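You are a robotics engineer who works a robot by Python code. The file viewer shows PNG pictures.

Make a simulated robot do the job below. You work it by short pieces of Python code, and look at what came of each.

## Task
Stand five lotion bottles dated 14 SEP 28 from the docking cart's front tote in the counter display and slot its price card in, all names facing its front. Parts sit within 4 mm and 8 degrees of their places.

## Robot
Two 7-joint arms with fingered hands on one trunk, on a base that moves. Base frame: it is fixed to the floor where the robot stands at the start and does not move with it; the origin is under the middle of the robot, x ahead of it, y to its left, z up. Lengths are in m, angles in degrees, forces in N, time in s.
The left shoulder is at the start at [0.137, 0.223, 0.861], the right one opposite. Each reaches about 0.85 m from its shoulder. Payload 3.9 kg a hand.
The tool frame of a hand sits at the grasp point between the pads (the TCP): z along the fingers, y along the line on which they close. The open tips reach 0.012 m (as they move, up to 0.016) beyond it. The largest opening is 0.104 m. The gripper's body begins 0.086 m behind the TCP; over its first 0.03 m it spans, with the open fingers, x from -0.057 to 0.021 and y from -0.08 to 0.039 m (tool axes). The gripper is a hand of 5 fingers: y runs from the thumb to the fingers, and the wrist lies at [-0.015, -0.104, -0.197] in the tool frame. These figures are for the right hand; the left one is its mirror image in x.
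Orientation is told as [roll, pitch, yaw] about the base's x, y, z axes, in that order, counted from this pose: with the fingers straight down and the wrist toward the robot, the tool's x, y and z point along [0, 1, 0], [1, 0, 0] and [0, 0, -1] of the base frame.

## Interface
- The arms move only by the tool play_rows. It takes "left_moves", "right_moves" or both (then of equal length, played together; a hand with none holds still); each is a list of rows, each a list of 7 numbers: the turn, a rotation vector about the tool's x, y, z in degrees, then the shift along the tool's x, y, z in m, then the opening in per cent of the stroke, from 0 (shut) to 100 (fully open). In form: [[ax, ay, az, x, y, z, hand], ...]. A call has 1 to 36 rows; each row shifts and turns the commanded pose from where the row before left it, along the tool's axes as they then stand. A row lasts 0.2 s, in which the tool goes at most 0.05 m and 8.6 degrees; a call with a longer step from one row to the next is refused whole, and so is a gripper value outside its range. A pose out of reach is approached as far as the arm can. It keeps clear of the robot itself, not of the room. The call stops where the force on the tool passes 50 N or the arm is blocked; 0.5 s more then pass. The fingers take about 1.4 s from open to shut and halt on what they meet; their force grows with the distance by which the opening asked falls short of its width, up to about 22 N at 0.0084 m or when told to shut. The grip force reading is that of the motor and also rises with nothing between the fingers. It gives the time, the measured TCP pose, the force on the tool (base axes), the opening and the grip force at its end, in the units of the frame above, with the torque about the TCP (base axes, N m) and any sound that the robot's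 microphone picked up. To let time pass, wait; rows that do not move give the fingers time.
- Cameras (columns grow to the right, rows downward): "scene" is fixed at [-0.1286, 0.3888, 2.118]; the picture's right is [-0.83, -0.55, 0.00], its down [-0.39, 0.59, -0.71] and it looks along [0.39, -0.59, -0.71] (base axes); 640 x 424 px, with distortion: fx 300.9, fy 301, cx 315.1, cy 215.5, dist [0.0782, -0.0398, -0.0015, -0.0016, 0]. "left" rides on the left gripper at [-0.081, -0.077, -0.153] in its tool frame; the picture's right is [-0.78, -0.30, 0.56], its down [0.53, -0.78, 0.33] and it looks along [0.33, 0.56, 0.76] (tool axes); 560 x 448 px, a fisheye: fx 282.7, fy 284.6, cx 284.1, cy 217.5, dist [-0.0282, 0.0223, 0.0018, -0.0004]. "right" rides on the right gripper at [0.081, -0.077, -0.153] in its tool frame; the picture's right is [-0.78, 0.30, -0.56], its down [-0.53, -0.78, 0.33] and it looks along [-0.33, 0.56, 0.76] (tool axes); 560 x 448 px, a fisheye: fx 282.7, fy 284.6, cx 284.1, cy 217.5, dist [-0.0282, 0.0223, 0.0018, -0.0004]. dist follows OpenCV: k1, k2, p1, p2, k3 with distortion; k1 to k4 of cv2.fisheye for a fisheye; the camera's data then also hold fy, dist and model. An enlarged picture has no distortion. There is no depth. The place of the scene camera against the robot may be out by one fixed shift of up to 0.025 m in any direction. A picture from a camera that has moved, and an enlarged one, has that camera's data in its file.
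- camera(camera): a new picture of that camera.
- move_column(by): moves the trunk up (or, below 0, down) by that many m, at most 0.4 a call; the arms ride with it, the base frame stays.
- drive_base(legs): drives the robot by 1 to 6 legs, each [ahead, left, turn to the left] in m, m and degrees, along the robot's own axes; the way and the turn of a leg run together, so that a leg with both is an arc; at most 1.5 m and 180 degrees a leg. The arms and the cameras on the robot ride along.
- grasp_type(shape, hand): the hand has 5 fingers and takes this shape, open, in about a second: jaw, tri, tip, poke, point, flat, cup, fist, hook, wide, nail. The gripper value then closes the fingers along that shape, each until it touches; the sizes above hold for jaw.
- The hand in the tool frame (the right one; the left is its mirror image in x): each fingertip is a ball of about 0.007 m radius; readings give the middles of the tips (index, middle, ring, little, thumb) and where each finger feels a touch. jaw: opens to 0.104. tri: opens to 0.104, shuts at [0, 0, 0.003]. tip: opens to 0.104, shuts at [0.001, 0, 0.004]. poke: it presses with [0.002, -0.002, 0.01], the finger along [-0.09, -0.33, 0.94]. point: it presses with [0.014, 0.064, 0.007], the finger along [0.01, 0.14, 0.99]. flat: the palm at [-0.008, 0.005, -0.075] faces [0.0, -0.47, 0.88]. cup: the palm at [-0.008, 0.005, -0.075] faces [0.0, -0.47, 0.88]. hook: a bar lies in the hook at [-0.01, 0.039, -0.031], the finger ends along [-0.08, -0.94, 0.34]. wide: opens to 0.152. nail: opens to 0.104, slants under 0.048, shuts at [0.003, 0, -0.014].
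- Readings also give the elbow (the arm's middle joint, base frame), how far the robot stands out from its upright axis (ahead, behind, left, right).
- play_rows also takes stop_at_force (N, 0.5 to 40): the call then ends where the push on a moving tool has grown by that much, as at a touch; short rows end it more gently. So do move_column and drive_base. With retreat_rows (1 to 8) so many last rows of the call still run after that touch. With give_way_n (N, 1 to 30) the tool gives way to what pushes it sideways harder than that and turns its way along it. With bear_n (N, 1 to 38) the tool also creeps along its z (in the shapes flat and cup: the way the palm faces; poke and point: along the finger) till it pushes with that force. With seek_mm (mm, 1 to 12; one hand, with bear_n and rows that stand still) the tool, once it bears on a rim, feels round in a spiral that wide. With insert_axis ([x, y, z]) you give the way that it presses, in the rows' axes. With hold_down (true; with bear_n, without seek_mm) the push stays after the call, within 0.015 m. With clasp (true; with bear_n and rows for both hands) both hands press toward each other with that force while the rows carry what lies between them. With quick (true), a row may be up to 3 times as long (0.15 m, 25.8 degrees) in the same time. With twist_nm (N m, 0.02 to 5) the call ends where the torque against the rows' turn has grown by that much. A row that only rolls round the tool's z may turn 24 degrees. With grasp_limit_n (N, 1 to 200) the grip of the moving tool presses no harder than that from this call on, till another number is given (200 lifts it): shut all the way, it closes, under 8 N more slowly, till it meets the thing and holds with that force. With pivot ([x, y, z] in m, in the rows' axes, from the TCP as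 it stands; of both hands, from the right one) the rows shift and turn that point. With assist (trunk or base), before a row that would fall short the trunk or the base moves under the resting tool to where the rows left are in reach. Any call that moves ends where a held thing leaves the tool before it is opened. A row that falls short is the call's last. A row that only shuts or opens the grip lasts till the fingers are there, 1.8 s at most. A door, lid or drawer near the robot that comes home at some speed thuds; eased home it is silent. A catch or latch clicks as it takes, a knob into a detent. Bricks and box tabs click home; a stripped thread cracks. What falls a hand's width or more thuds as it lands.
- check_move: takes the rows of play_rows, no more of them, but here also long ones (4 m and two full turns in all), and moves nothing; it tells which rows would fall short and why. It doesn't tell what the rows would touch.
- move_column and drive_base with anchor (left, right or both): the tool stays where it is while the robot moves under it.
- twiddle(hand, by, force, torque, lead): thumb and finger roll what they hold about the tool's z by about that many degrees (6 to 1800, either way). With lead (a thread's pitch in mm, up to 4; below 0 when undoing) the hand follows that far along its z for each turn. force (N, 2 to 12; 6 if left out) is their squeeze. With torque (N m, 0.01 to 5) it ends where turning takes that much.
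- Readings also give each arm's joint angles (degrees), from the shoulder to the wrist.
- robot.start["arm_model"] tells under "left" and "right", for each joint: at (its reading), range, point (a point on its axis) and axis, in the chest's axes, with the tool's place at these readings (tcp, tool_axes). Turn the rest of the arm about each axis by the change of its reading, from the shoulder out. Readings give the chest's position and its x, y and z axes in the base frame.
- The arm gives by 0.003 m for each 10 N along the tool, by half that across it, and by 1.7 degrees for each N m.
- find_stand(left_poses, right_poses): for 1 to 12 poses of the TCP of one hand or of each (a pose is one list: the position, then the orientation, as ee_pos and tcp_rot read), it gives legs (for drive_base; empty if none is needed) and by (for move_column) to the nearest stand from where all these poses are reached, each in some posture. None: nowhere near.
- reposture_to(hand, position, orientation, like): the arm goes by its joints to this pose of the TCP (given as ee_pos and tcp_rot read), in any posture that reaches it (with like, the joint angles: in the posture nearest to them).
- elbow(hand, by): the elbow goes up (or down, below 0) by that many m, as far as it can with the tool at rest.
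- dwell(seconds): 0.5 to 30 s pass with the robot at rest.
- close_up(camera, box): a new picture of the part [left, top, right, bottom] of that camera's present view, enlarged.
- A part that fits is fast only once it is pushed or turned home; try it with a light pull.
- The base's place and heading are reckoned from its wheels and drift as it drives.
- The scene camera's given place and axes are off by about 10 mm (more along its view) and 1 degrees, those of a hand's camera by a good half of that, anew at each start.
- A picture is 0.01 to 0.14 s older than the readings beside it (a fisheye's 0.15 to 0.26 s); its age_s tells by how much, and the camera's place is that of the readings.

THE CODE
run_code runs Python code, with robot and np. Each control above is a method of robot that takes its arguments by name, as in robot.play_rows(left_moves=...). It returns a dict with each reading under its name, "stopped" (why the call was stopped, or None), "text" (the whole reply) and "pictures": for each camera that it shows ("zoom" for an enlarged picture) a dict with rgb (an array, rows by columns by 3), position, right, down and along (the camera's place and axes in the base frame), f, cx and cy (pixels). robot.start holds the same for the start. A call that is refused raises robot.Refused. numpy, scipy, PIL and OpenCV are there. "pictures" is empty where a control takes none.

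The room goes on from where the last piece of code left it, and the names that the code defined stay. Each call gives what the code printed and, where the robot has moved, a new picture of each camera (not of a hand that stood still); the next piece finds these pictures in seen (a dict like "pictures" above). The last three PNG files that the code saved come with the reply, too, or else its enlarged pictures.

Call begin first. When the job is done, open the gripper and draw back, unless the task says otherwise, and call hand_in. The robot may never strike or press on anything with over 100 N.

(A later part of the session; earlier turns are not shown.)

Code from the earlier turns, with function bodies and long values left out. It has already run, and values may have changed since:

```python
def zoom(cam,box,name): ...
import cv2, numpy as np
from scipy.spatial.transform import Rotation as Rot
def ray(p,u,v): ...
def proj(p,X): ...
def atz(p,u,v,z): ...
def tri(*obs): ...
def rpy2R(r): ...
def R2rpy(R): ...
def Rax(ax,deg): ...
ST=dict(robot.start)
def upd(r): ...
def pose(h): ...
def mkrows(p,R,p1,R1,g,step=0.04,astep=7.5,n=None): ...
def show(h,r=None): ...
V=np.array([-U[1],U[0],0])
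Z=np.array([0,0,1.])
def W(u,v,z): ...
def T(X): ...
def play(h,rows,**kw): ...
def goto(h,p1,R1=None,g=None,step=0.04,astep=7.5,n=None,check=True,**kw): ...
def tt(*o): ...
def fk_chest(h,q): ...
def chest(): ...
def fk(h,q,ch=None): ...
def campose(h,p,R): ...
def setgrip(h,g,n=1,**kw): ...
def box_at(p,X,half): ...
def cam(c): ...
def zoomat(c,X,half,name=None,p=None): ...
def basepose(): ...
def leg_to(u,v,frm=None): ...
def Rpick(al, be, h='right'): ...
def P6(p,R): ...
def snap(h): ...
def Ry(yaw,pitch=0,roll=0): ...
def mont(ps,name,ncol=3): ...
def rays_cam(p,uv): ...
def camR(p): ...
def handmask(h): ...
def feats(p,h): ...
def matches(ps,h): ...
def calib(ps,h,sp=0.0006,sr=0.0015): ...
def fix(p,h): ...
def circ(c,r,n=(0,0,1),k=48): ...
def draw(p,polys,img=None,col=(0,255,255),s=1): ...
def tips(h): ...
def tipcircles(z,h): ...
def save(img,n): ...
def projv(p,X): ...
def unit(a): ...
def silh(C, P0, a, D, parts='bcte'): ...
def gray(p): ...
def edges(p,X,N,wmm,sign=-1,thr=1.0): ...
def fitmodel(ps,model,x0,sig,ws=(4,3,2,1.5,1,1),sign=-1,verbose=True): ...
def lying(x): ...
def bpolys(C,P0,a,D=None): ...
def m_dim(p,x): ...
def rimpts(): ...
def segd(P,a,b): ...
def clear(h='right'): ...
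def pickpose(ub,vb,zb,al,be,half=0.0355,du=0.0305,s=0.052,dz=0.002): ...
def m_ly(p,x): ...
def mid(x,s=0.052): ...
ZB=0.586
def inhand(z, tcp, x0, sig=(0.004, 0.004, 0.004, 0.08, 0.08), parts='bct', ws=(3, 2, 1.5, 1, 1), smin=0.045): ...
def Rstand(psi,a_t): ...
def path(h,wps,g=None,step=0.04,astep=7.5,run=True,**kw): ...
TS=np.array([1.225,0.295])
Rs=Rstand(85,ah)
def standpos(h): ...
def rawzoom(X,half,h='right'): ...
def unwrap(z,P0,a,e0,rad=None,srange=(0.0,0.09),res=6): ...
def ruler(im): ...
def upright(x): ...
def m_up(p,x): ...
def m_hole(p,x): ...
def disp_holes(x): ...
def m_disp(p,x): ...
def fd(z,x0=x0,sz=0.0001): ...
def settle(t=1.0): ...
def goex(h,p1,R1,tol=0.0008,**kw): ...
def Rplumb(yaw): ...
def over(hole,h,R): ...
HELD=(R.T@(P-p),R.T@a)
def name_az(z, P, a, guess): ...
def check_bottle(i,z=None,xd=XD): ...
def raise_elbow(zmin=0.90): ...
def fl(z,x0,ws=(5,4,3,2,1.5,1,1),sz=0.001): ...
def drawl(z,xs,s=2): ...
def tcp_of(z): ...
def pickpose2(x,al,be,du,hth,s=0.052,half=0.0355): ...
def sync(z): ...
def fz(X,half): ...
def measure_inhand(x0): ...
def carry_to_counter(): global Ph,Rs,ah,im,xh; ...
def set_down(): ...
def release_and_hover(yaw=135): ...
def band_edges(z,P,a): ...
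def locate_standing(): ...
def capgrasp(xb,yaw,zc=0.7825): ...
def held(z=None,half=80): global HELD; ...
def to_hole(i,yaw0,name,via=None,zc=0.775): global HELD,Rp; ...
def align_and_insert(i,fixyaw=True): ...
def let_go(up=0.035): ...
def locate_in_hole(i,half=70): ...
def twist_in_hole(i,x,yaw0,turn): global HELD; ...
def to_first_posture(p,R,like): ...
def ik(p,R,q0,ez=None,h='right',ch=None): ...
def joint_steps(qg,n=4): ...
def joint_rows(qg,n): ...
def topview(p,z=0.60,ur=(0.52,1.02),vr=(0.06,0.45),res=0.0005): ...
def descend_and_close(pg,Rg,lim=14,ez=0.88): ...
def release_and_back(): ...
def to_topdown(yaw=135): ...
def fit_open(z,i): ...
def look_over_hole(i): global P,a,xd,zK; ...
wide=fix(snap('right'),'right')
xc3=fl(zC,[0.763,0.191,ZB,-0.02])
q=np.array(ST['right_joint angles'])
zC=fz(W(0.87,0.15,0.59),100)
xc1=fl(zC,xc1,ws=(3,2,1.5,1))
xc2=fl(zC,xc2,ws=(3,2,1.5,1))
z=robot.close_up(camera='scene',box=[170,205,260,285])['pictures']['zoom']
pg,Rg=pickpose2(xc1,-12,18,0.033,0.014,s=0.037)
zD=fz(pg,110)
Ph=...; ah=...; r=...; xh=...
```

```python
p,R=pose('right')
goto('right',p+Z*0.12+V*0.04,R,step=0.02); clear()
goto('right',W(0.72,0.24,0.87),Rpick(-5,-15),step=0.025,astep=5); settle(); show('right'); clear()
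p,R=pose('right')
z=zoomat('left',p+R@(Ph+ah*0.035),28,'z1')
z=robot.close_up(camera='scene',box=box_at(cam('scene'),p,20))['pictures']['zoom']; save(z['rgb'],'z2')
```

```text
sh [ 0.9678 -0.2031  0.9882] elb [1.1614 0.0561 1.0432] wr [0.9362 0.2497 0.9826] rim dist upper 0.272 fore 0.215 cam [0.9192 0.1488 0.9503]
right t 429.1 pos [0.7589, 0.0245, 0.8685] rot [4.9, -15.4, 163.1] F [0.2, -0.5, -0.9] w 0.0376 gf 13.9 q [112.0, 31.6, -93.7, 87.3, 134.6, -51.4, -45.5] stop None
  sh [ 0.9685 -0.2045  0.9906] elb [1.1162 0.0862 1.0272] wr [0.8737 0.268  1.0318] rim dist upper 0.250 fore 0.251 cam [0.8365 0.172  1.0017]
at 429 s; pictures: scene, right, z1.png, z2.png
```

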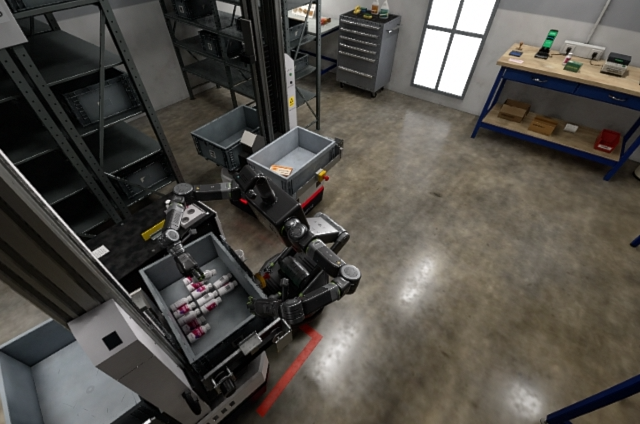

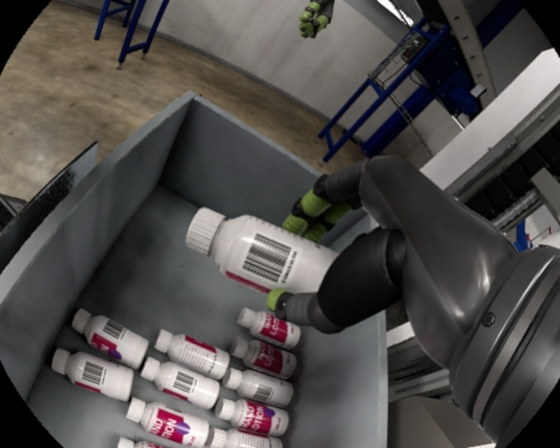

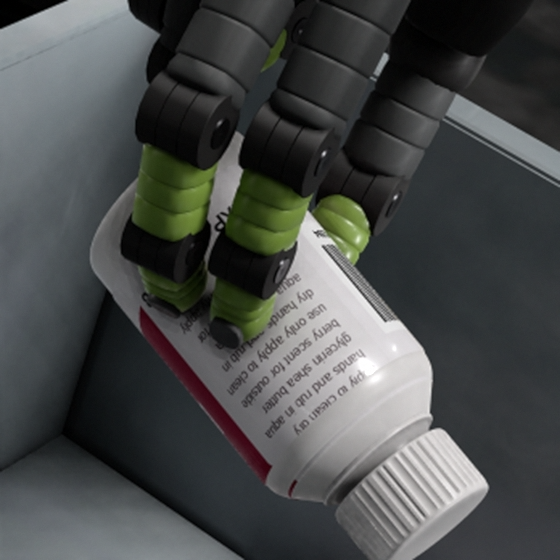

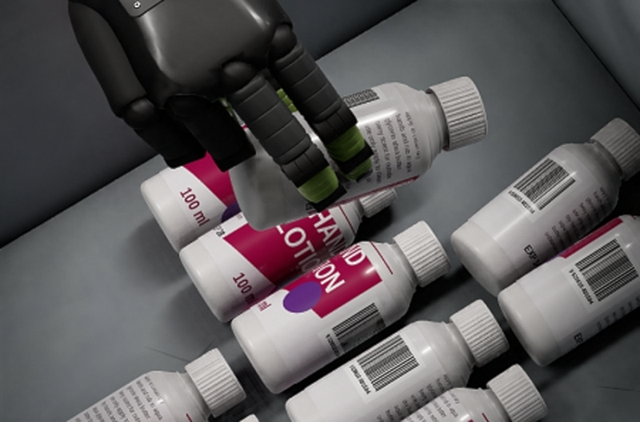

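```python
r=upd(robot.move_column(by=-0.06,anchor='both')); print(r['trunk travel left (down, up)']); clear()
xh,Ph,ah,im=measure_inhand(xh)
def Rlay(be,a_t):
    R=Rpick(np.degrees(np.arctan2(-a_t[2],a_t[0])),be); a=R@a_t
    return Rot.from_rotvec(np.cross(a,-V)).as_matrix()@R
def lay_down(u=0.56,v=0.30,be=3):
    Rl=Rlay(be,ah); pl_=lambda h: W(u,v,0.586+h)-Rl@Ph
    goto('right',pl_(0.2),Rl,step=0.025,astep=5)
    goto('right',pl_(0.06),Rl,step=0.025); raise_elbow(0.92); clear()
    goto('right',pl_(0.015),Rl,step=0.015); raise_elbow(0.90); settle(0.5); clear()
    r=goto('right',pl_(-0.008),Rl,step=0.002,stop_at_force=2); settle(0.5); show('right'); clear(); p,R=pose('right'); print('base',T(p+R@Ph),T(R@ah),r.get('right_touch'))
lay_down()
```

```text
[-0.063, 0.328]
  sh [ 0.9673 -0.1709  0.9145] elb [1.1252 0.1071 0.9884] wr [0.8719 0.2679 1.0318] rim dist upper 0.195 fore 0.225 cam [0.8359 0.1717 1.0021]
   fit n 29 of 41 median mm 0.09
inhand [0.0105 0.0014 0.0189] [-26.4649   3.7684]
CHECK: right hand would fall short: row 8 (row 8: the arm is stretched; short by 0.004 m and 1.0 degrees; the last pose is in reach with the trunk moved by -0.05 m; with assist the robot looks for a place from which the rows are in reach)
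right fingertips at the last pose, as now bent (base frame): [[0.585, 0.091, 0.796], [0.588, 0.106, 0.788], [0.626, 0.145, 0.845], [0.628, 0.158, 0.844], [0.639, 0.087, 0.796]]
Traceback (most recent call last):
  File "code76", line 13, in <module>
    lay_down()
    ~~~~~~~~^^
  File "code76", line 9, in lay_down
    goto('right',pl_(0.2),Rl,step=0.025,astep=5)
    ~~~~^^^^^^^^^^^^^^^^^^^^^^^^^^^^^^^^^^^^^^^^
  File "code7", line 20, in goto
    print('CHECK:',c['text']); raise RuntimeError('not in reach')
                               ^^^^^^^^^^^^^^^^^^^^^^^^^^^^^^^^^^
RuntimeError: not in reach
at 431 s; pictures: scene, 716_zoom.png
```

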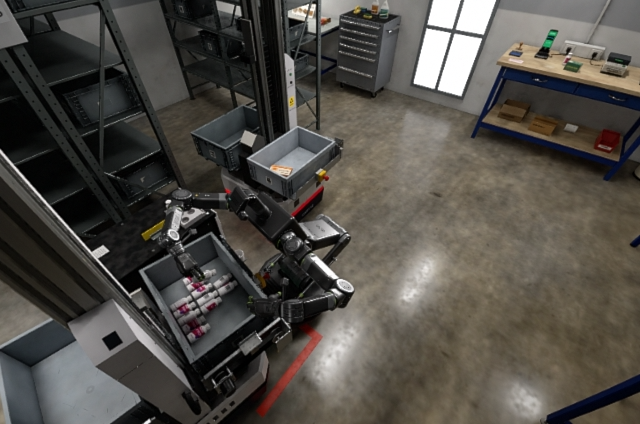

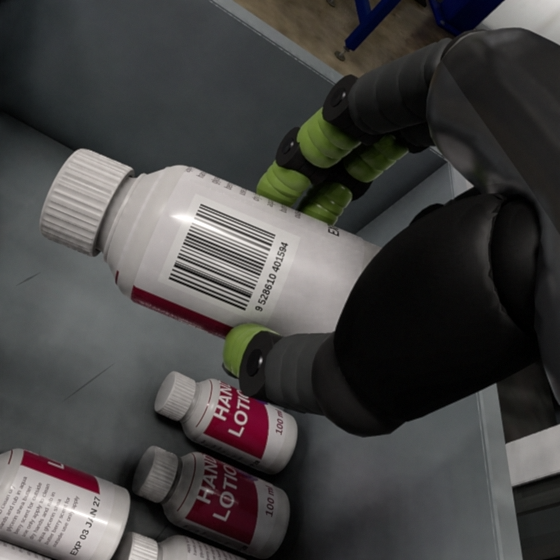

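```python
r=settle(0.5); print(r.get('right_touch'),ST['right_grip_width'])
z=fz(pose('right')[0]+pose('right')[1][:,0]*0.02,110)
ims=[]
for x0 in ([0.0114,-0.0011,0.0125,np.radians(-16),0.02],xh):
    x,P_,a_,im=inhand(z,tcp_of(z),x0,sig=(.004,.001,.002,.08,.03),smin=0.03); print(x[:3],np.degrees(x[3:])); ims.append(im)
mont(ims,'z1')
```

```text
[[0.0083, 0.0198, 0.0052], [-0.0093, 0.0217, 0.0037], None, None, [-0.001, -0.0237, 0.0045]] 0.0376
   fit n 29 of 41 median mm 0.08
[ 0.0105 -0.0004  0.0157] [-24.1597   2.6177]
   fit n 29 of 41 median mm 0.07
[0.0104 0.0014 0.0188] [-25.8412   3.3013]
at 431 s; pictures: scene, z1.png
```

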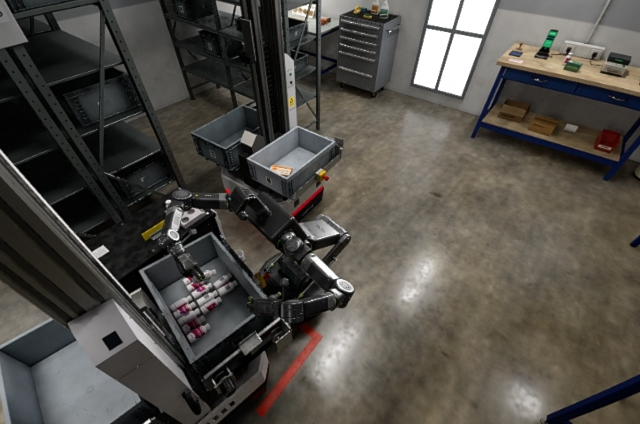

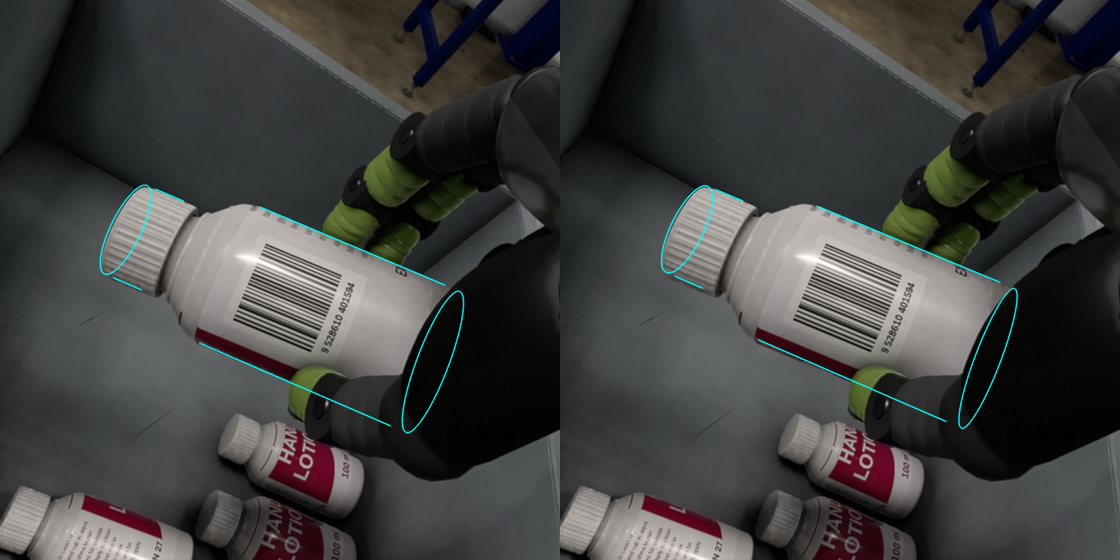

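```python
r=upd(robot.move_column(by=-0.035,anchor='both')); print(r['trunk travel left (down, up)'])
ah=unit([np.cos(np.radians(16)),0.02,np.sin(np.radians(16))]); Ph=np.array([0,-0.001,0.010])-ah*0.038
lay_down(0.575,0.295,6)
```

```text
[-0.028, 0.363]
  sh [ 0.9665 -0.1492  0.8664] elb [0.9071 0.1693 0.9189] wr [0.656  0.3267 0.8558] rim dist upper 0.120 fore 0.143 cam [0.6314 0.2239 0.8343]
  sh [ 0.9665 -0.1482  0.8679] elb [0.8987 0.1716 0.8963] wr [0.6557 0.3302 0.8088] rim dist upper 0.108 fore 0.121 cam [0.6318 0.2275 0.7874]
STOPPED stopped in row 8 (right hand): the force on the tool changed by as much as was asked; the commanded pose now lies on the row's line, as far along as the tool got
right t 442.9 pos [0.6243, 0.0872, 0.5991] rot [16.0, 5.9, 164.6] F [0.4, 1.1, -0.8] w 0.0369 gf 14.2 q [117.7, -5.7, -107.4, 56.5, 132.6, -57.6, -36.0] stop None
  sh [ 0.9657 -0.1485  0.8661] elb [0.9064 0.1743 0.8667] wr [0.6556 0.3296 0.7973] rim dist upper 0.089 fore 0.119 cam [0.6333 0.2275 0.7755]
base [0.5754 0.2972 0.5897] [ 0.0011 -1.     -0.0021] [[0.0071, 0.0203, 0.005], [-0.0086, 0.0223, 0.0056], None, None, [-0.0008, -0.0213, 0.0043]]
at 443 s; pictures: scene, right
```

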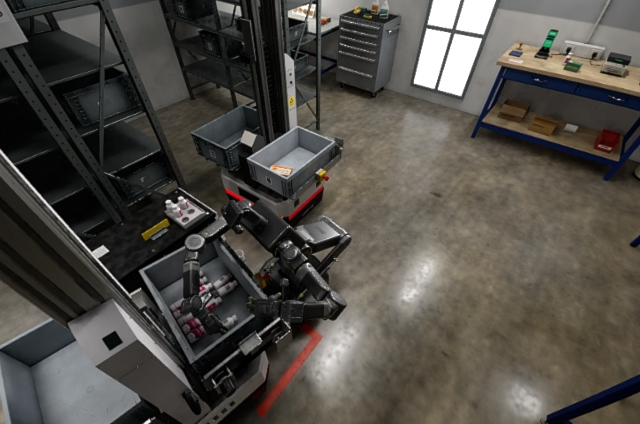

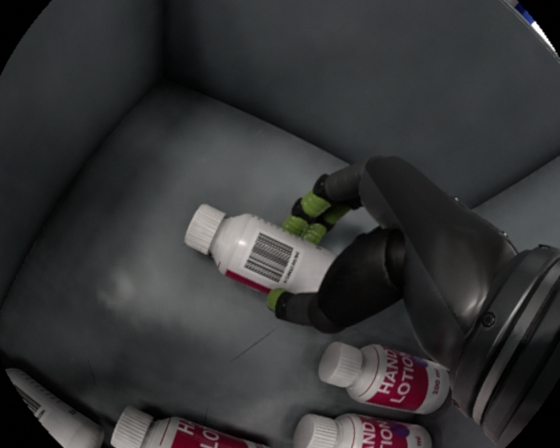

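```python
p,R=pose('right')
r=goto('right',p-Z*0.003,R,step=0.001,stop_at_force=2.5); settle(0.5); show('right')
r=setgrip('right',56); settle(1.0); print(r.get('right_touch'))
p,R=pose('right'); goto('right',p+Z*0.06,R,step=0.015)
goto('right',W(0.575,0.275,0.68),Rpick(22,12),g=58); raise_elbow(0.90); settle(); clear()
zC=fz(W(0.575,0.25,0.59),90)
xn=fl(zC,[0.575,0.297,ZB,0.0],ws=(10,8,6,4,3,2,1.5,1)); print(xn)
save(drawl(zC,[xn],1.5),'z1')
z=robot.close_up(camera='scene',box=box_at(cam('scene'),W(0.56,0.25,0.59),20))['pictures']['zoom']; save(z['rgb'],'z2')
z=zoomat('left',W(0.575,0.26,0.59),28,'z3')
```

```text
STOPPED stopped in row 3 (right hand): the force on the tool changed by as much as was asked; the commanded pose now lies on the row's line, as far along as the tool got
right t 444.6 pos [0.6249, 0.0867, 0.5985] rot [16.0, 5.9, 164.6] F [0.1, 0.8, 0.2] w 0.0369 gf 14.2 q [116.5, -5.3, -105.1, 56.5, 129.7, -58.6, -35.1] stop None
None
  sh [ 0.9674 -0.1499  0.8662] elb [0.9328 0.165  0.9519] wr [0.64   0.2126 0.8896] rim dist upper 0.139 fore 0.179 cam [0.6286 0.143  0.8072]
   fit n 50 of 50 median mm 0.20
[0.5693 0.2972 0.586  0.0137]
at 452 s; pictures: scene, right, z1.png, z2.png, z3.png
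```

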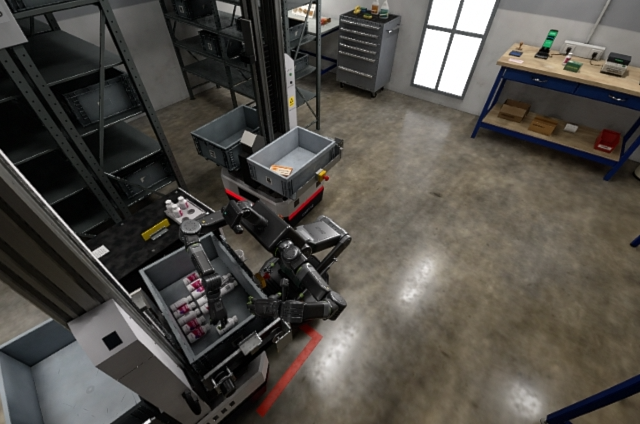

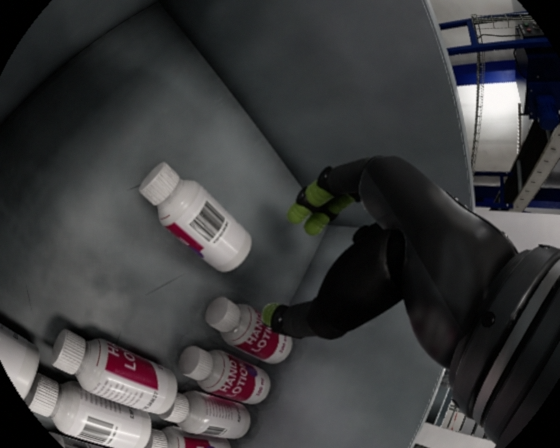

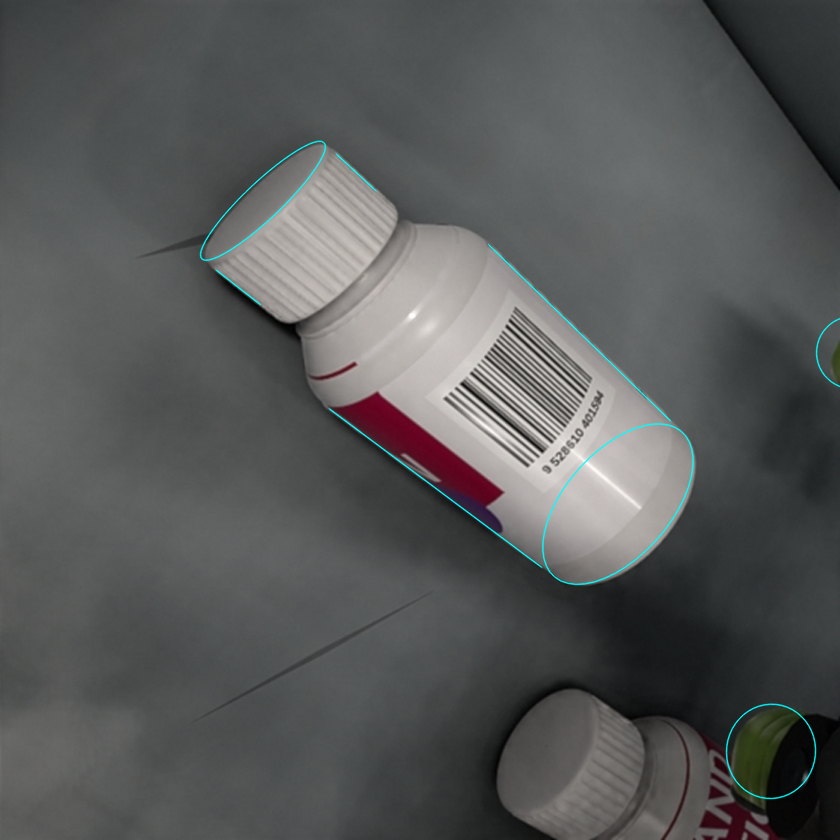

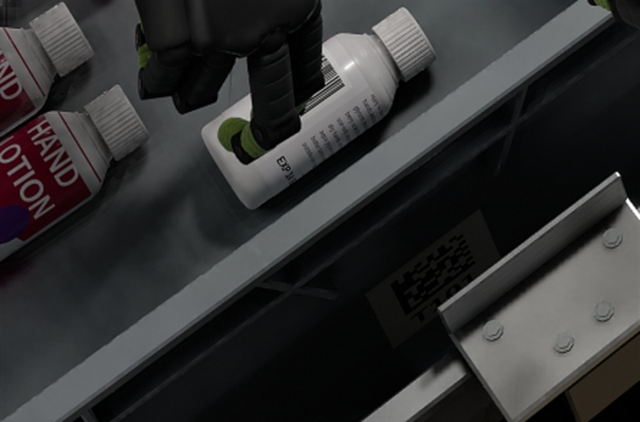

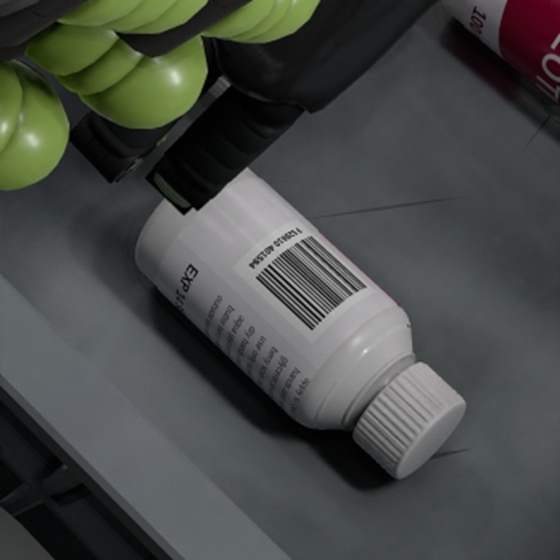

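```python
def descend_and_close(pg,Rg,lim=14,ez=0.92):
    goto('right',pg+Z*0.028,Rg); raise_elbow(ez); settle(0.6); fz(pg,90)
    r=goto('right',pg,Rg,step=0.006,stop_at_force=2.5); settle(0.5); z=fz(pg,110); show('right'); clear(); print([T(t) for t in tips('right')[[0,1,4]]],r.get('right_touch'))
    assert abs(pose('right')[0][2]-pg[2])<0.005
    r=setgrip('right',0,n=2,grasp_limit_n=lim); show('right'); print(ST['right_fingertips'],r.get('right_touch'))
    return z
def pick_free(xn):
    global xh,Ph,ah,Rg
    pg,Rg=pickpose2(xn,24,8,0.0365,0.0065,half=0.037)
    print('cam',T(campose('right',pg,Rg)))
    zD=descend_and_close(pg,Rg)
    p,R=pose('right')
    r=goto('right',p+Z*0.04,Rg,step=0.008); settle(0.5); show('right'); print(r.get('right_touch'))
    xh,Ph,ah,im=measure_inhand([0.002,-0.003,0.005,np.radians(27),-0.01])
    goto('right',W(0.60,0.28,0.76),Rg,step=0.025)
    goto('right',W(0.68,0.26,0.90),Rpick(15,-20),step=0.025,astep=5); settle(); clear()
    p,R=pose('right'); z=zoomat('left',p+R@(Ph+ah*0.035),28)
    mont([im,z],'z1')
pick_free(xn)
```

```text
cam [0.6328 0.1086 0.7066]
right t 455.7 pos [0.61687, 0.06982, 0.59034] rot [-23.9, 8.1, 164.3] F [0.0, -0.3, -0.2] w 0.06 gf 0.0 q [122.9, -1.1, -109.9, 93.6, 64.5, -43.3, 11.3] stop None
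  sh [ 0.9673 -0.1497  0.8659] elb [0.9344 0.1755 0.8951] wr [0.6496 0.1756 0.7912] rim dist upper 0.106 fore 0.103 cam [0.6345 0.1081 0.7072]
[array([0.5357, 0.2353, 0.5775]), array([0.5342, 0.2512, 0.5842]), array([0.6089, 0.2456, 0.5927])] None
right t 457.4 pos [0.6175, 0.0723, 0.5895] rot [-24.0, 8.0, 164.3] F [-0.4, -0.5, -0.4] w 0.0388 gf 14.1 q [122.9, -1.1, -110.0, 93.6, 64.4, -43.3, 11.4] stop None
[[0.0096, 0.0261, 0.0043], [-0.0096, 0.0255, 0.0047], [-0.0249, -0.007, -0.0606], [-0.0363, -0.0077, -0.0674], [0.0011, -0.0271, 0.0028]] [[0.0086, 0.0206, 0.0018], [-0.0079, 0.0204, 0.004], None, None, [0.0008, -0.0229, 0.0016]]
right t 459.7 pos [0.6157, 0.0716, 0.6311] rot [-24.0, 8.0, 164.3] F [0.6, 0.5, -1.5] w 0.0388 gf 14.2 q [126.8, 0.0, -106.3, 94.8, 70.2, -46.0, 8.2] stop None
[[0.0078, 0.0214, 0.0017], [-0.0086, 0.021, 0.0043], None, None, [-0.0003, -0.0231, 0.0016]]
   fit n 16 of 41 median mm 0.33
inhand [-0.0006 -0.0011  0.0075] [27.8037  0.5028]
  sh [ 0.9666 -0.1497  0.8666] elb [1.1183 0.1276 0.9548] wr [0.8449 0.2193 1.048 ] rim dist upper 0.150 fore 0.199 cam [0.7961 0.142  0.9916]
at 465 s; pictures: scene, right, z1.png
```

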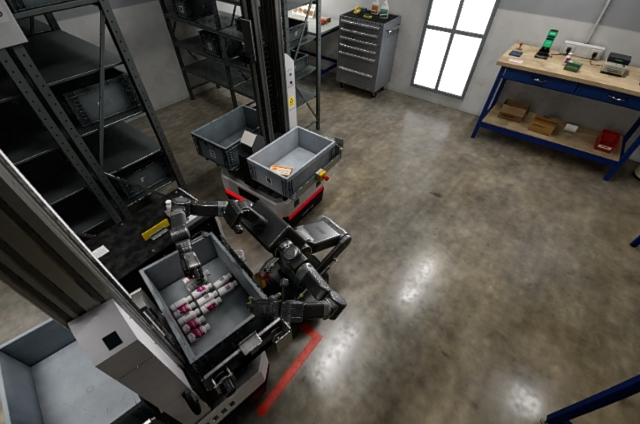

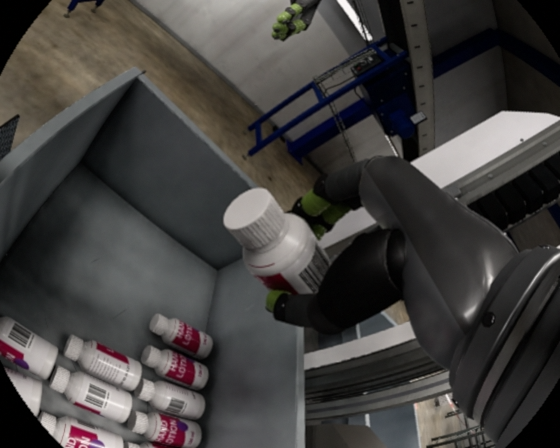

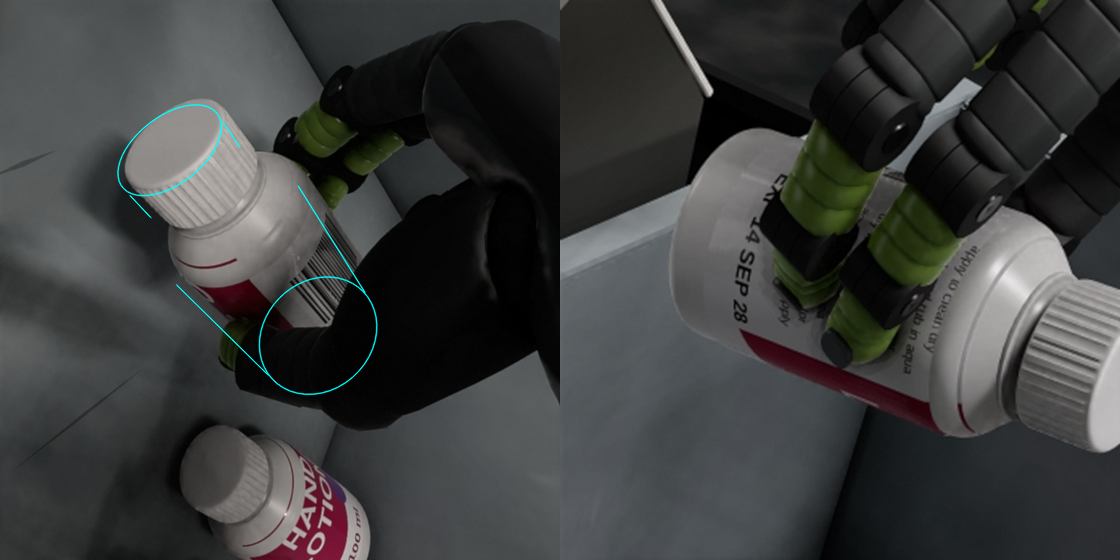

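```python
def measure_inhand(x0,ws=(3,2,1.5,1,1)):
    z=fz(pose('right')[0],110)
    x,P,a,im=inhand(z,tcp_of(z),x0,sig=(.004,.002,.003,.08,.05),ws=ws); print('inhand',x[:3],np.degrees(x[3:])); return x,P,a,im
xh,Ph,ah,im=measure_inhand([0.001,-0.001,0.001,np.radians(26),0],ws=(6,4,3,2,1.5,1,1)); save(im,'z3')
def carry_to_counter():
    global xh,Ph,ah,Rs,im
    Rs=Rstand(85,ah)
    r=path('right',[(W(0.87,0.27,0.92),Ry(120,-20)),(W(1.1,0.29,0.92),Rstand(115,ah)),(standpos(0.12),Rs)],step=0.03,astep=6); settle(0.5)
    show('right'); clear()
    xh,Ph,ah,im=measure_inhand(xh); Rs=Rstand(85,ah)
    goto('right',standpos(0.03),Rs,step=0.02); settle(0.5); show('right'); clear()
    xh,Ph,ah,im=measure_inhand(xh); Rs=Rstand(85,ah); save(im,'z1')
carry_to_counter()
```

```text
fit n 29 of 41 median mm 0.07
inhand [-0.0007  0.0004  0.0024] [26.9543 -0.8197]
rows 33
right t 473.0 pos [1.2559, -0.0667, 0.8517] rot [63.0, 0.9, -21.8] F [-0.3, 0.5, -1.2] w 0.0382 gf 14.2 q [127.9, 87.4, -87.4, 128.9, 30.8, -92.8, 153.7] stop None
  sh [ 0.9689 -0.1495  0.8668] elb [ 1.2943 -0.1078  0.8747] wr [1.1033 0.1202 0.9331] rim dist upper 0.216 fore 0.176 cam [1.1391 0.2025 0.9945]
   fit n 39 of 41 median mm 0.04
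inhand [-0.0015 -0.0018  0.0004] [28.4169  0.3942]
right t 475.0 pos [1.2624, -0.0673, 0.764] rot [61.7, -0.2, -21.4] F [-1.3, 1.1, -0.9] w 0.0382 gf 14.4 q [116.3, 89.1, -94.0, 129.5, 19.2, -86.2, 164.0] stop None
  sh [ 0.9689 -0.1495  0.8668] elb [ 1.2954 -0.1166  0.8655] wr [1.1089 0.1216 0.8475] rim dist upper 0.217 fore 0.113 cam [1.1437 0.2067 0.9076]
   fit n 36 of 41 median mm 0.04
inhand [-0.0017 -0.0017  0.0005] [28.7563 -0.5474]
at 475 s; pictures: scene, right, z3.png, z1.png
```

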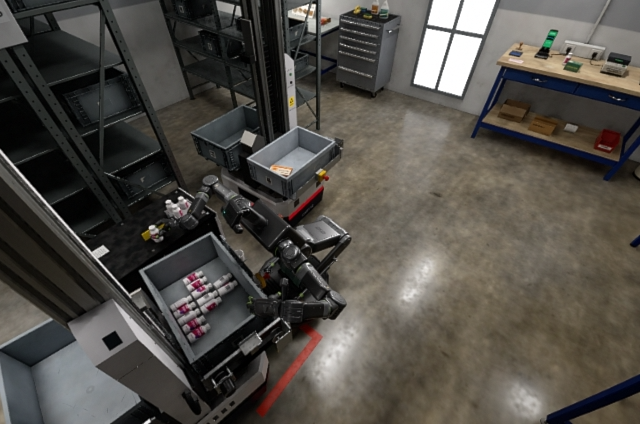

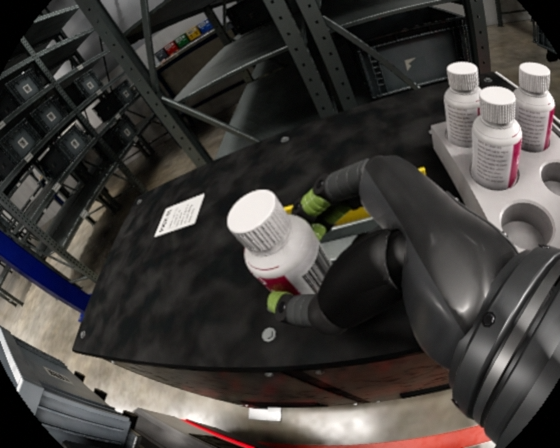

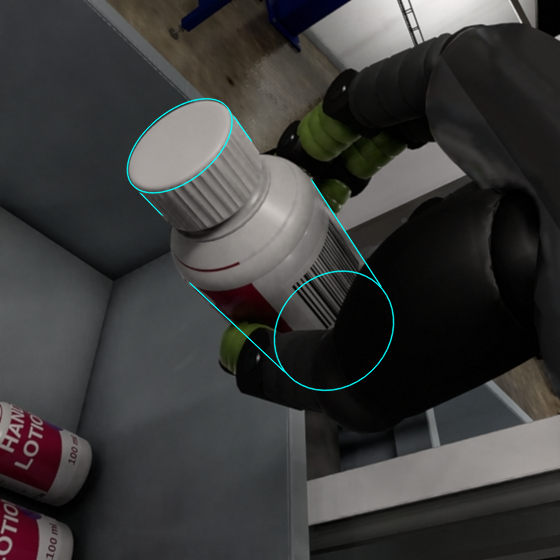

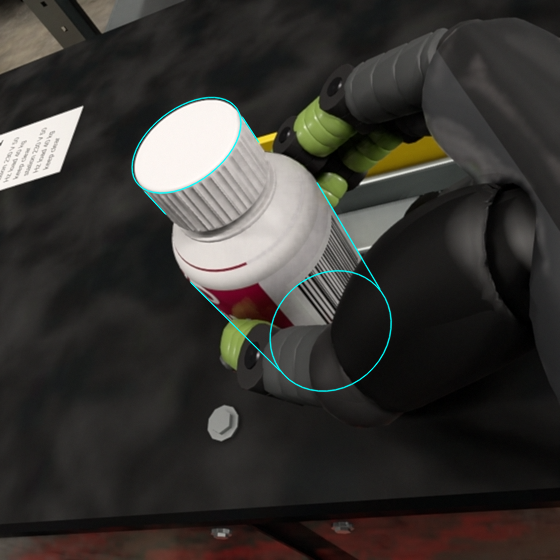

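```python
set_down()
b=T(pose('right')[0]+pose('right')[1]@Ph); assert b[2]<0.682
release_and_back(); to_topdown(110); xb=locate_standing()
```

```text
STOPPED stopped in row 8 (right hand): the force on the tool changed by as much as was asked; the commanded pose now lies on the row's line, as far along as the tool got
right t 478.8 pos [1.2602, -0.0679, 0.7304] rot [61.3, 0.5, -22.0] F [1.1, 0.8, 0.6] w 0.0385 gf 14.4 q [111.8, 88.1, -96.2, 128.7, 15.4, -85.3, 169.4] stop None
base [1.2254 0.2948 0.6767] [-0.0009 -0.0009  1.    ] [[0.0079, 0.0211, 0.0022], [-0.0084, 0.0211, 0.0048], None, None, [0.0001, -0.0238, 0.0022]]
  sh [ 0.9687 -0.1496  0.867 ] elb [ 1.2946 -0.1114  0.8625] wr [1.1074 0.1224 0.816 ] rim dist upper 0.216 fore 0.095 cam [1.1427 0.2072 0.8756]
None
right t 483.2 pos [1.2526, -0.092, 0.8801] rot [61.2, 0.5, -22.0] F [0.4, 0.5, 0.4] w 0.0698 gf 0.1 q [124.3, 89.8, -75.6, 130.8, 36.9, -96.7, 147.0] stop None
[1.214  0.2573 0.8765] [1.2282 0.2725 0.9261]
right t 490.3 pos [1.2426, -0.0884, 0.9013] rot [-3.5, -1.7, 108.8] F [-0.1, -0.1, -0.3] w 0.0491 gf 0.1 q [132.3, 76.1, -64.7, 79.9, 102.4, -94.6, -25.3] stop None
right t 492.4 pos [1.2566, -0.0666, 0.8333] rot [-0.2, 0.2, 93.4] F [0.5, 0.3, 0.3] w 0.0491 gf 0.1 q [124.9, 79.3, -69.2, 84.9, 96.8, -83.1, -11.4] stop None
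  sh [ 0.9694 -0.151   0.867 ] elb [ 1.2859 -0.0662  0.8858] wr [1.2735 0.1984 1.0331] rim dist upper 0.209 fore 0.305 cam [1.1728 0.1954 0.9863]
   fit n 39 of 41 median mm 0.03
[ 1.2267  0.2982  0.6791  0.001  -0.0006] [('right', np.float64(-156.25), np.float64(121.25))]
at 492 s; pictures: scene, right, z1.png, z2.png
```

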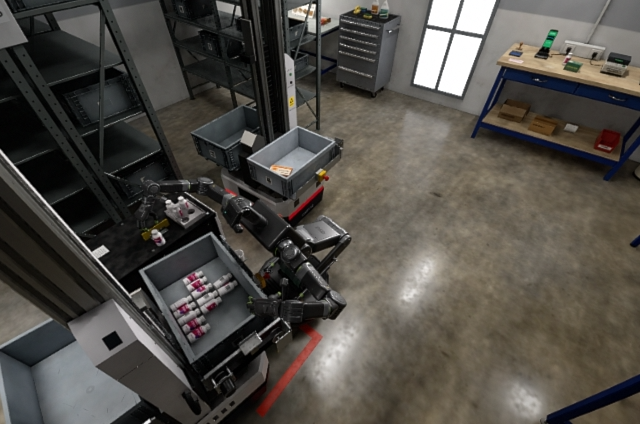

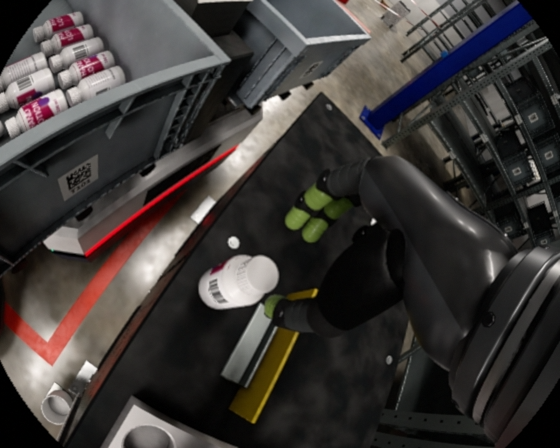

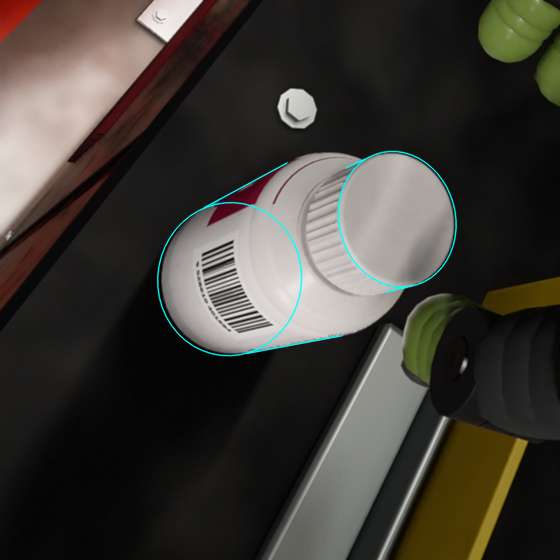

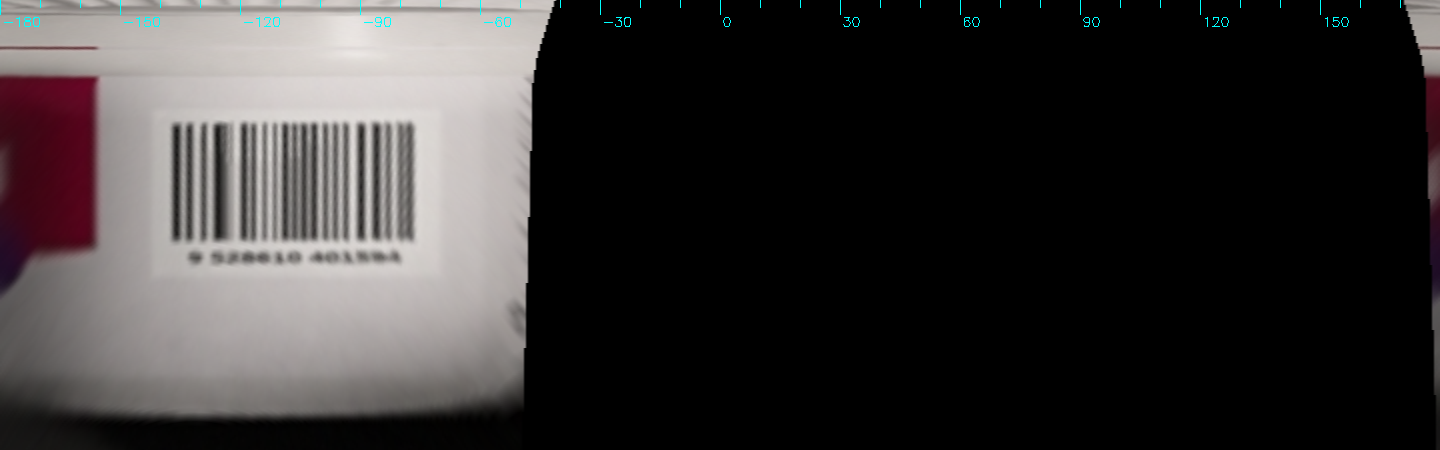

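```python
def turn_on_spot(xb,yaw0,turn):
    global HELD
    goto('right',W(xb[0],xb[1],0.83),Ry(yaw0)); settle(0.6); xb=locate_standing()
    capgrasp(xb,yaw0); HELD=None
    p,R=pose('right'); goto('right',p+Z*0.015,Ry(yaw0),step=0.008); settle(); z,P,a=held()
    Rp=Rplumb(yaw0+turn); spot=W(TS[0],TS[1],0)
    goto('right',over(spot,0.694,Rp),Rp,astep=6); settle(); z,P,a=held(); show('right'); clear()
    p,R=pose('right'); Rn=Rot.from_rotvec(np.cross(a,Z)).as_matrix()@R
    goto('right',over(spot,0.686,Rn),Rn)
    goto('right',over(spot,0.672,Rn),Rn,step=0.002,stop_at_force=2.0); settle(0.6); show('right')
    p,R=pose('right'); b=T(p+R@HELD[0]); print('base',b); assert b[2]<0.682
    let_go(0.05)
turn_on_spot(xb,135,-100)
goto('right',W(TS[0],TS[1],0.835),Ry(135),g=48); settle(); show('right'); xb=locate_standing()
```

```text
fit n 41 of 41 median mm 0.08
[1.2253 0.2979 0.6785 0.0018 0.0004] []
right t 497.2 pos [1.2587, -0.0626, 0.7824] rot [0.2, 0.0, 118.4] F [0.2, 0.5, -1.2] w 0.0491 gf 0.1 q [118.8, 76.9, -71.4, 74.6, 111.1, -83.7, -43.4] stop None
[1.2241 0.2996 0.7824]
right t 499.4 pos [1.2587, -0.0626, 0.7823] rot [0.2, 0.0, 118.4] F [0.1, -1.0, 0.4] w 0.0251 gf 10.1 q [118.8, 76.9, -71.4, 74.6, 111.1, -83.7, -43.4] stop None
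[[0.0088, 0.0188, 0.004], [-0.0089, 0.0172, 0.0025], [-0.0253, -0.0068, -0.0617], [-0.0362, -0.0068, -0.0687], [0.0005, -0.0197, 0.0025]] [[0.0084, 0.0146, 0.0037], [-0.0045, 0.013, 0.0038], None, None, [0.001, -0.0149, 0.003]]
   fit n 49 of 50 median mm 0.07
held: cap rel tool [ 0.0009 -0.0001  0.0024] base [1.2287 0.3002 0.693 ] tilt deg [-2.054  -2.0997] []
   fit n 47 of 50 median mm 0.08
held: cap rel tool [ 0.0015 -0.0011  0.0017] base [1.2251 0.2961 0.6965] tilt deg [-0.5459  0.2272] []
right t 506.2 pos [1.25932, -0.06673, 0.79808] rot [2.86, -0.1, 18.24] F [0.1, -0.7, -1.3] w 0.0227 gf 11.7 q [126.5, 75.3, -78.1, 102.5, 59.8, -101.1, 75.7] stop None
  sh [ 0.9694 -0.1492  0.8656] elb [ 1.2788 -0.042   0.8875] wr [1.1538 0.2121 0.9954] rim dist upper 0.200 fore 0.252 cam [1.1206 0.3118 0.9548]
STOPPED stopped in row 5 (right hand): the force on the tool changed by as much as was asked; the commanded pose now lies on the row's line, as far along as the tool got
right t 508.9 pos [1.2599, -0.0695, 0.7825] rot [3.3, 0.0, 18.1] F [0.4, 0.3, -0.8] w 0.0227 gf 12.3 q [124.5, 76.8, -78.3, 103.9, 59.5, -99.0, 77.0] stop None
base [1.2258 0.2941 0.6809]
touch None
right t 516.2 pos [1.2607, -0.0682, 0.835] rot [0.4, -0.1, 118.4] F [0.2, -0.7, 0.4] w 0.0495 gf 0.0 q [125.2, 73.6, -68.9, 70.2, 108.9, -92.0, -41.0] stop None
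   fit n 40 of 41 median mm 0.04
[1.2244 0.2973 0.6794 0.0012 0.0002] [('left', np.float64(-62.25), np.float64(20.25))]
at 516 s; pictures: scene, right, z1.png, z2.png
```

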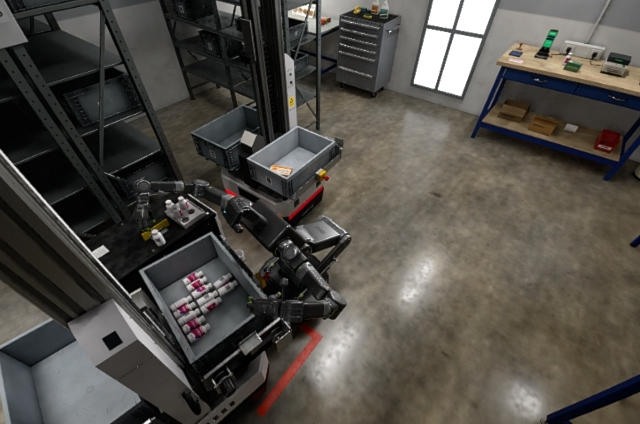

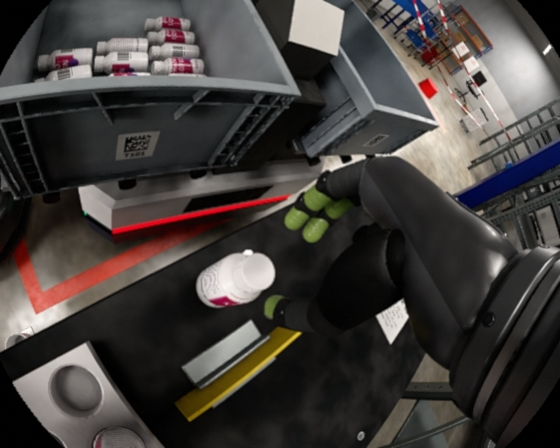

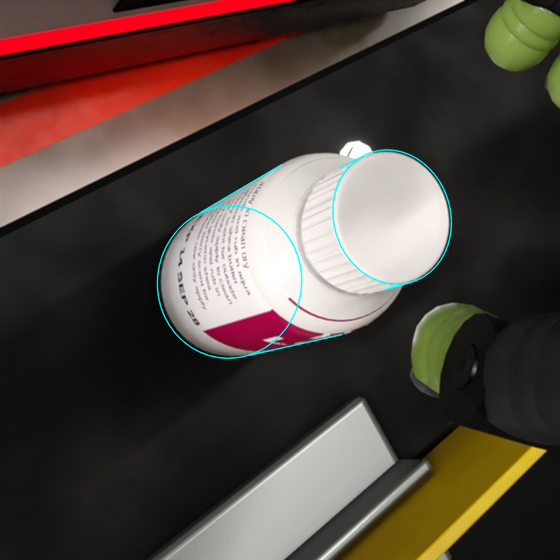

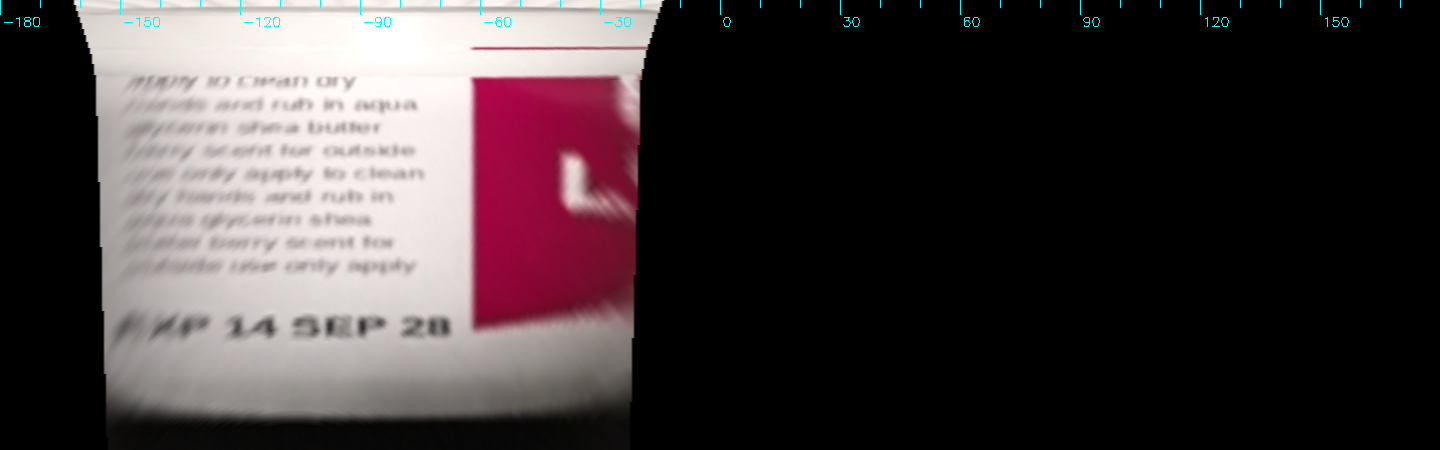

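```python
capgrasp(xb,135)
to_hole(3,135,20.25,via=(1.26,0.12),zc=0.812)
```

```text
right t 519.3 pos [1.2587, -0.0648, 0.7835] rot [-0.1, -0.1, 118.4] F [-0.3, 0.4, 0.7] w 0.0495 gf 0.0 q [117.6, 77.1, -69.7, 75.1, 110.6, -83.9, -43.0] stop None
[1.2248 0.2975 0.7835]
right t 521.0 pos [1.2586, -0.0647, 0.7834] rot [-0.1, -0.1, 118.4] F [0.2, -0.6, 0.1] w 0.0218 gf 9.1 q [117.6, 77.1, -69.7, 75.1, 110.7, -83.9, -43.1] stop None
[[0.0087, 0.0176, 0.0052], [-0.0091, 0.0155, 0.0038], [-0.0238, -0.0072, -0.0594], [-0.0361, -0.0087, -0.0645], [-0.0012, -0.0204, 0.0027]] [[0.0072, 0.0129, 0.0049], [-0.0064, 0.0123, 0.0048], None, None, [0.0013, -0.0155, 0.0024]]
right t 523.7 pos [1.2575, -0.0643, 0.8326] rot [-0.1, 0.4, 118.4] F [-0.9, -0.9, -0.8] w 0.0206 gf 11.7 q [123.2, 73.3, -66.5, 71.1, 107.6, -92.0, -40.4] stop None
   fit n 48 of 50 median mm 0.06
held: cap rel tool [ 0.0013 -0.0018  0.0033] base [1.2275 0.2975 0.7294] tilt deg [-1.6753 -1.7917] [('left', np.float64(-62.25), np.float64(20.25))]
rows 20
right t 533.6 pos [1.2876, -0.3222, 0.8301] rot [2.6, 0.6, 19.6] F [0.7, 0.5, -1.3] w 0.0205 gf 11.7 q [111.8, 120.3, -54.2, 119.0, 79.5, -92.9, 52.1] stop None
  sh [ 0.969  -0.1505  0.867 ] elb [ 1.2635 -0.2933  0.8907] wr [ 1.2577 -0.0243  1.0301] rim dist upper 0.224 fore 0.353 cam [1.2215 0.0743 0.9874]
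   fit n 46 of 50 median mm 0.13
held: cap rel tool [ 0.0015 -0.0021  0.0032] base [1.3265 0.0571 0.728 ] tilt deg [-0.1746  0.3226] [('left', np.float64(-160.25), np.float64(-77.75))]
   fit n 68 of 68 median mm 0.08
[ 1.3458  0.1267  0.713  11.6795  0.066   0.066   0.0242] base-hole [-0.0003  0.0017  0.015 ]
at 534 s; pictures: scene, right, z1.png, z2.png
```

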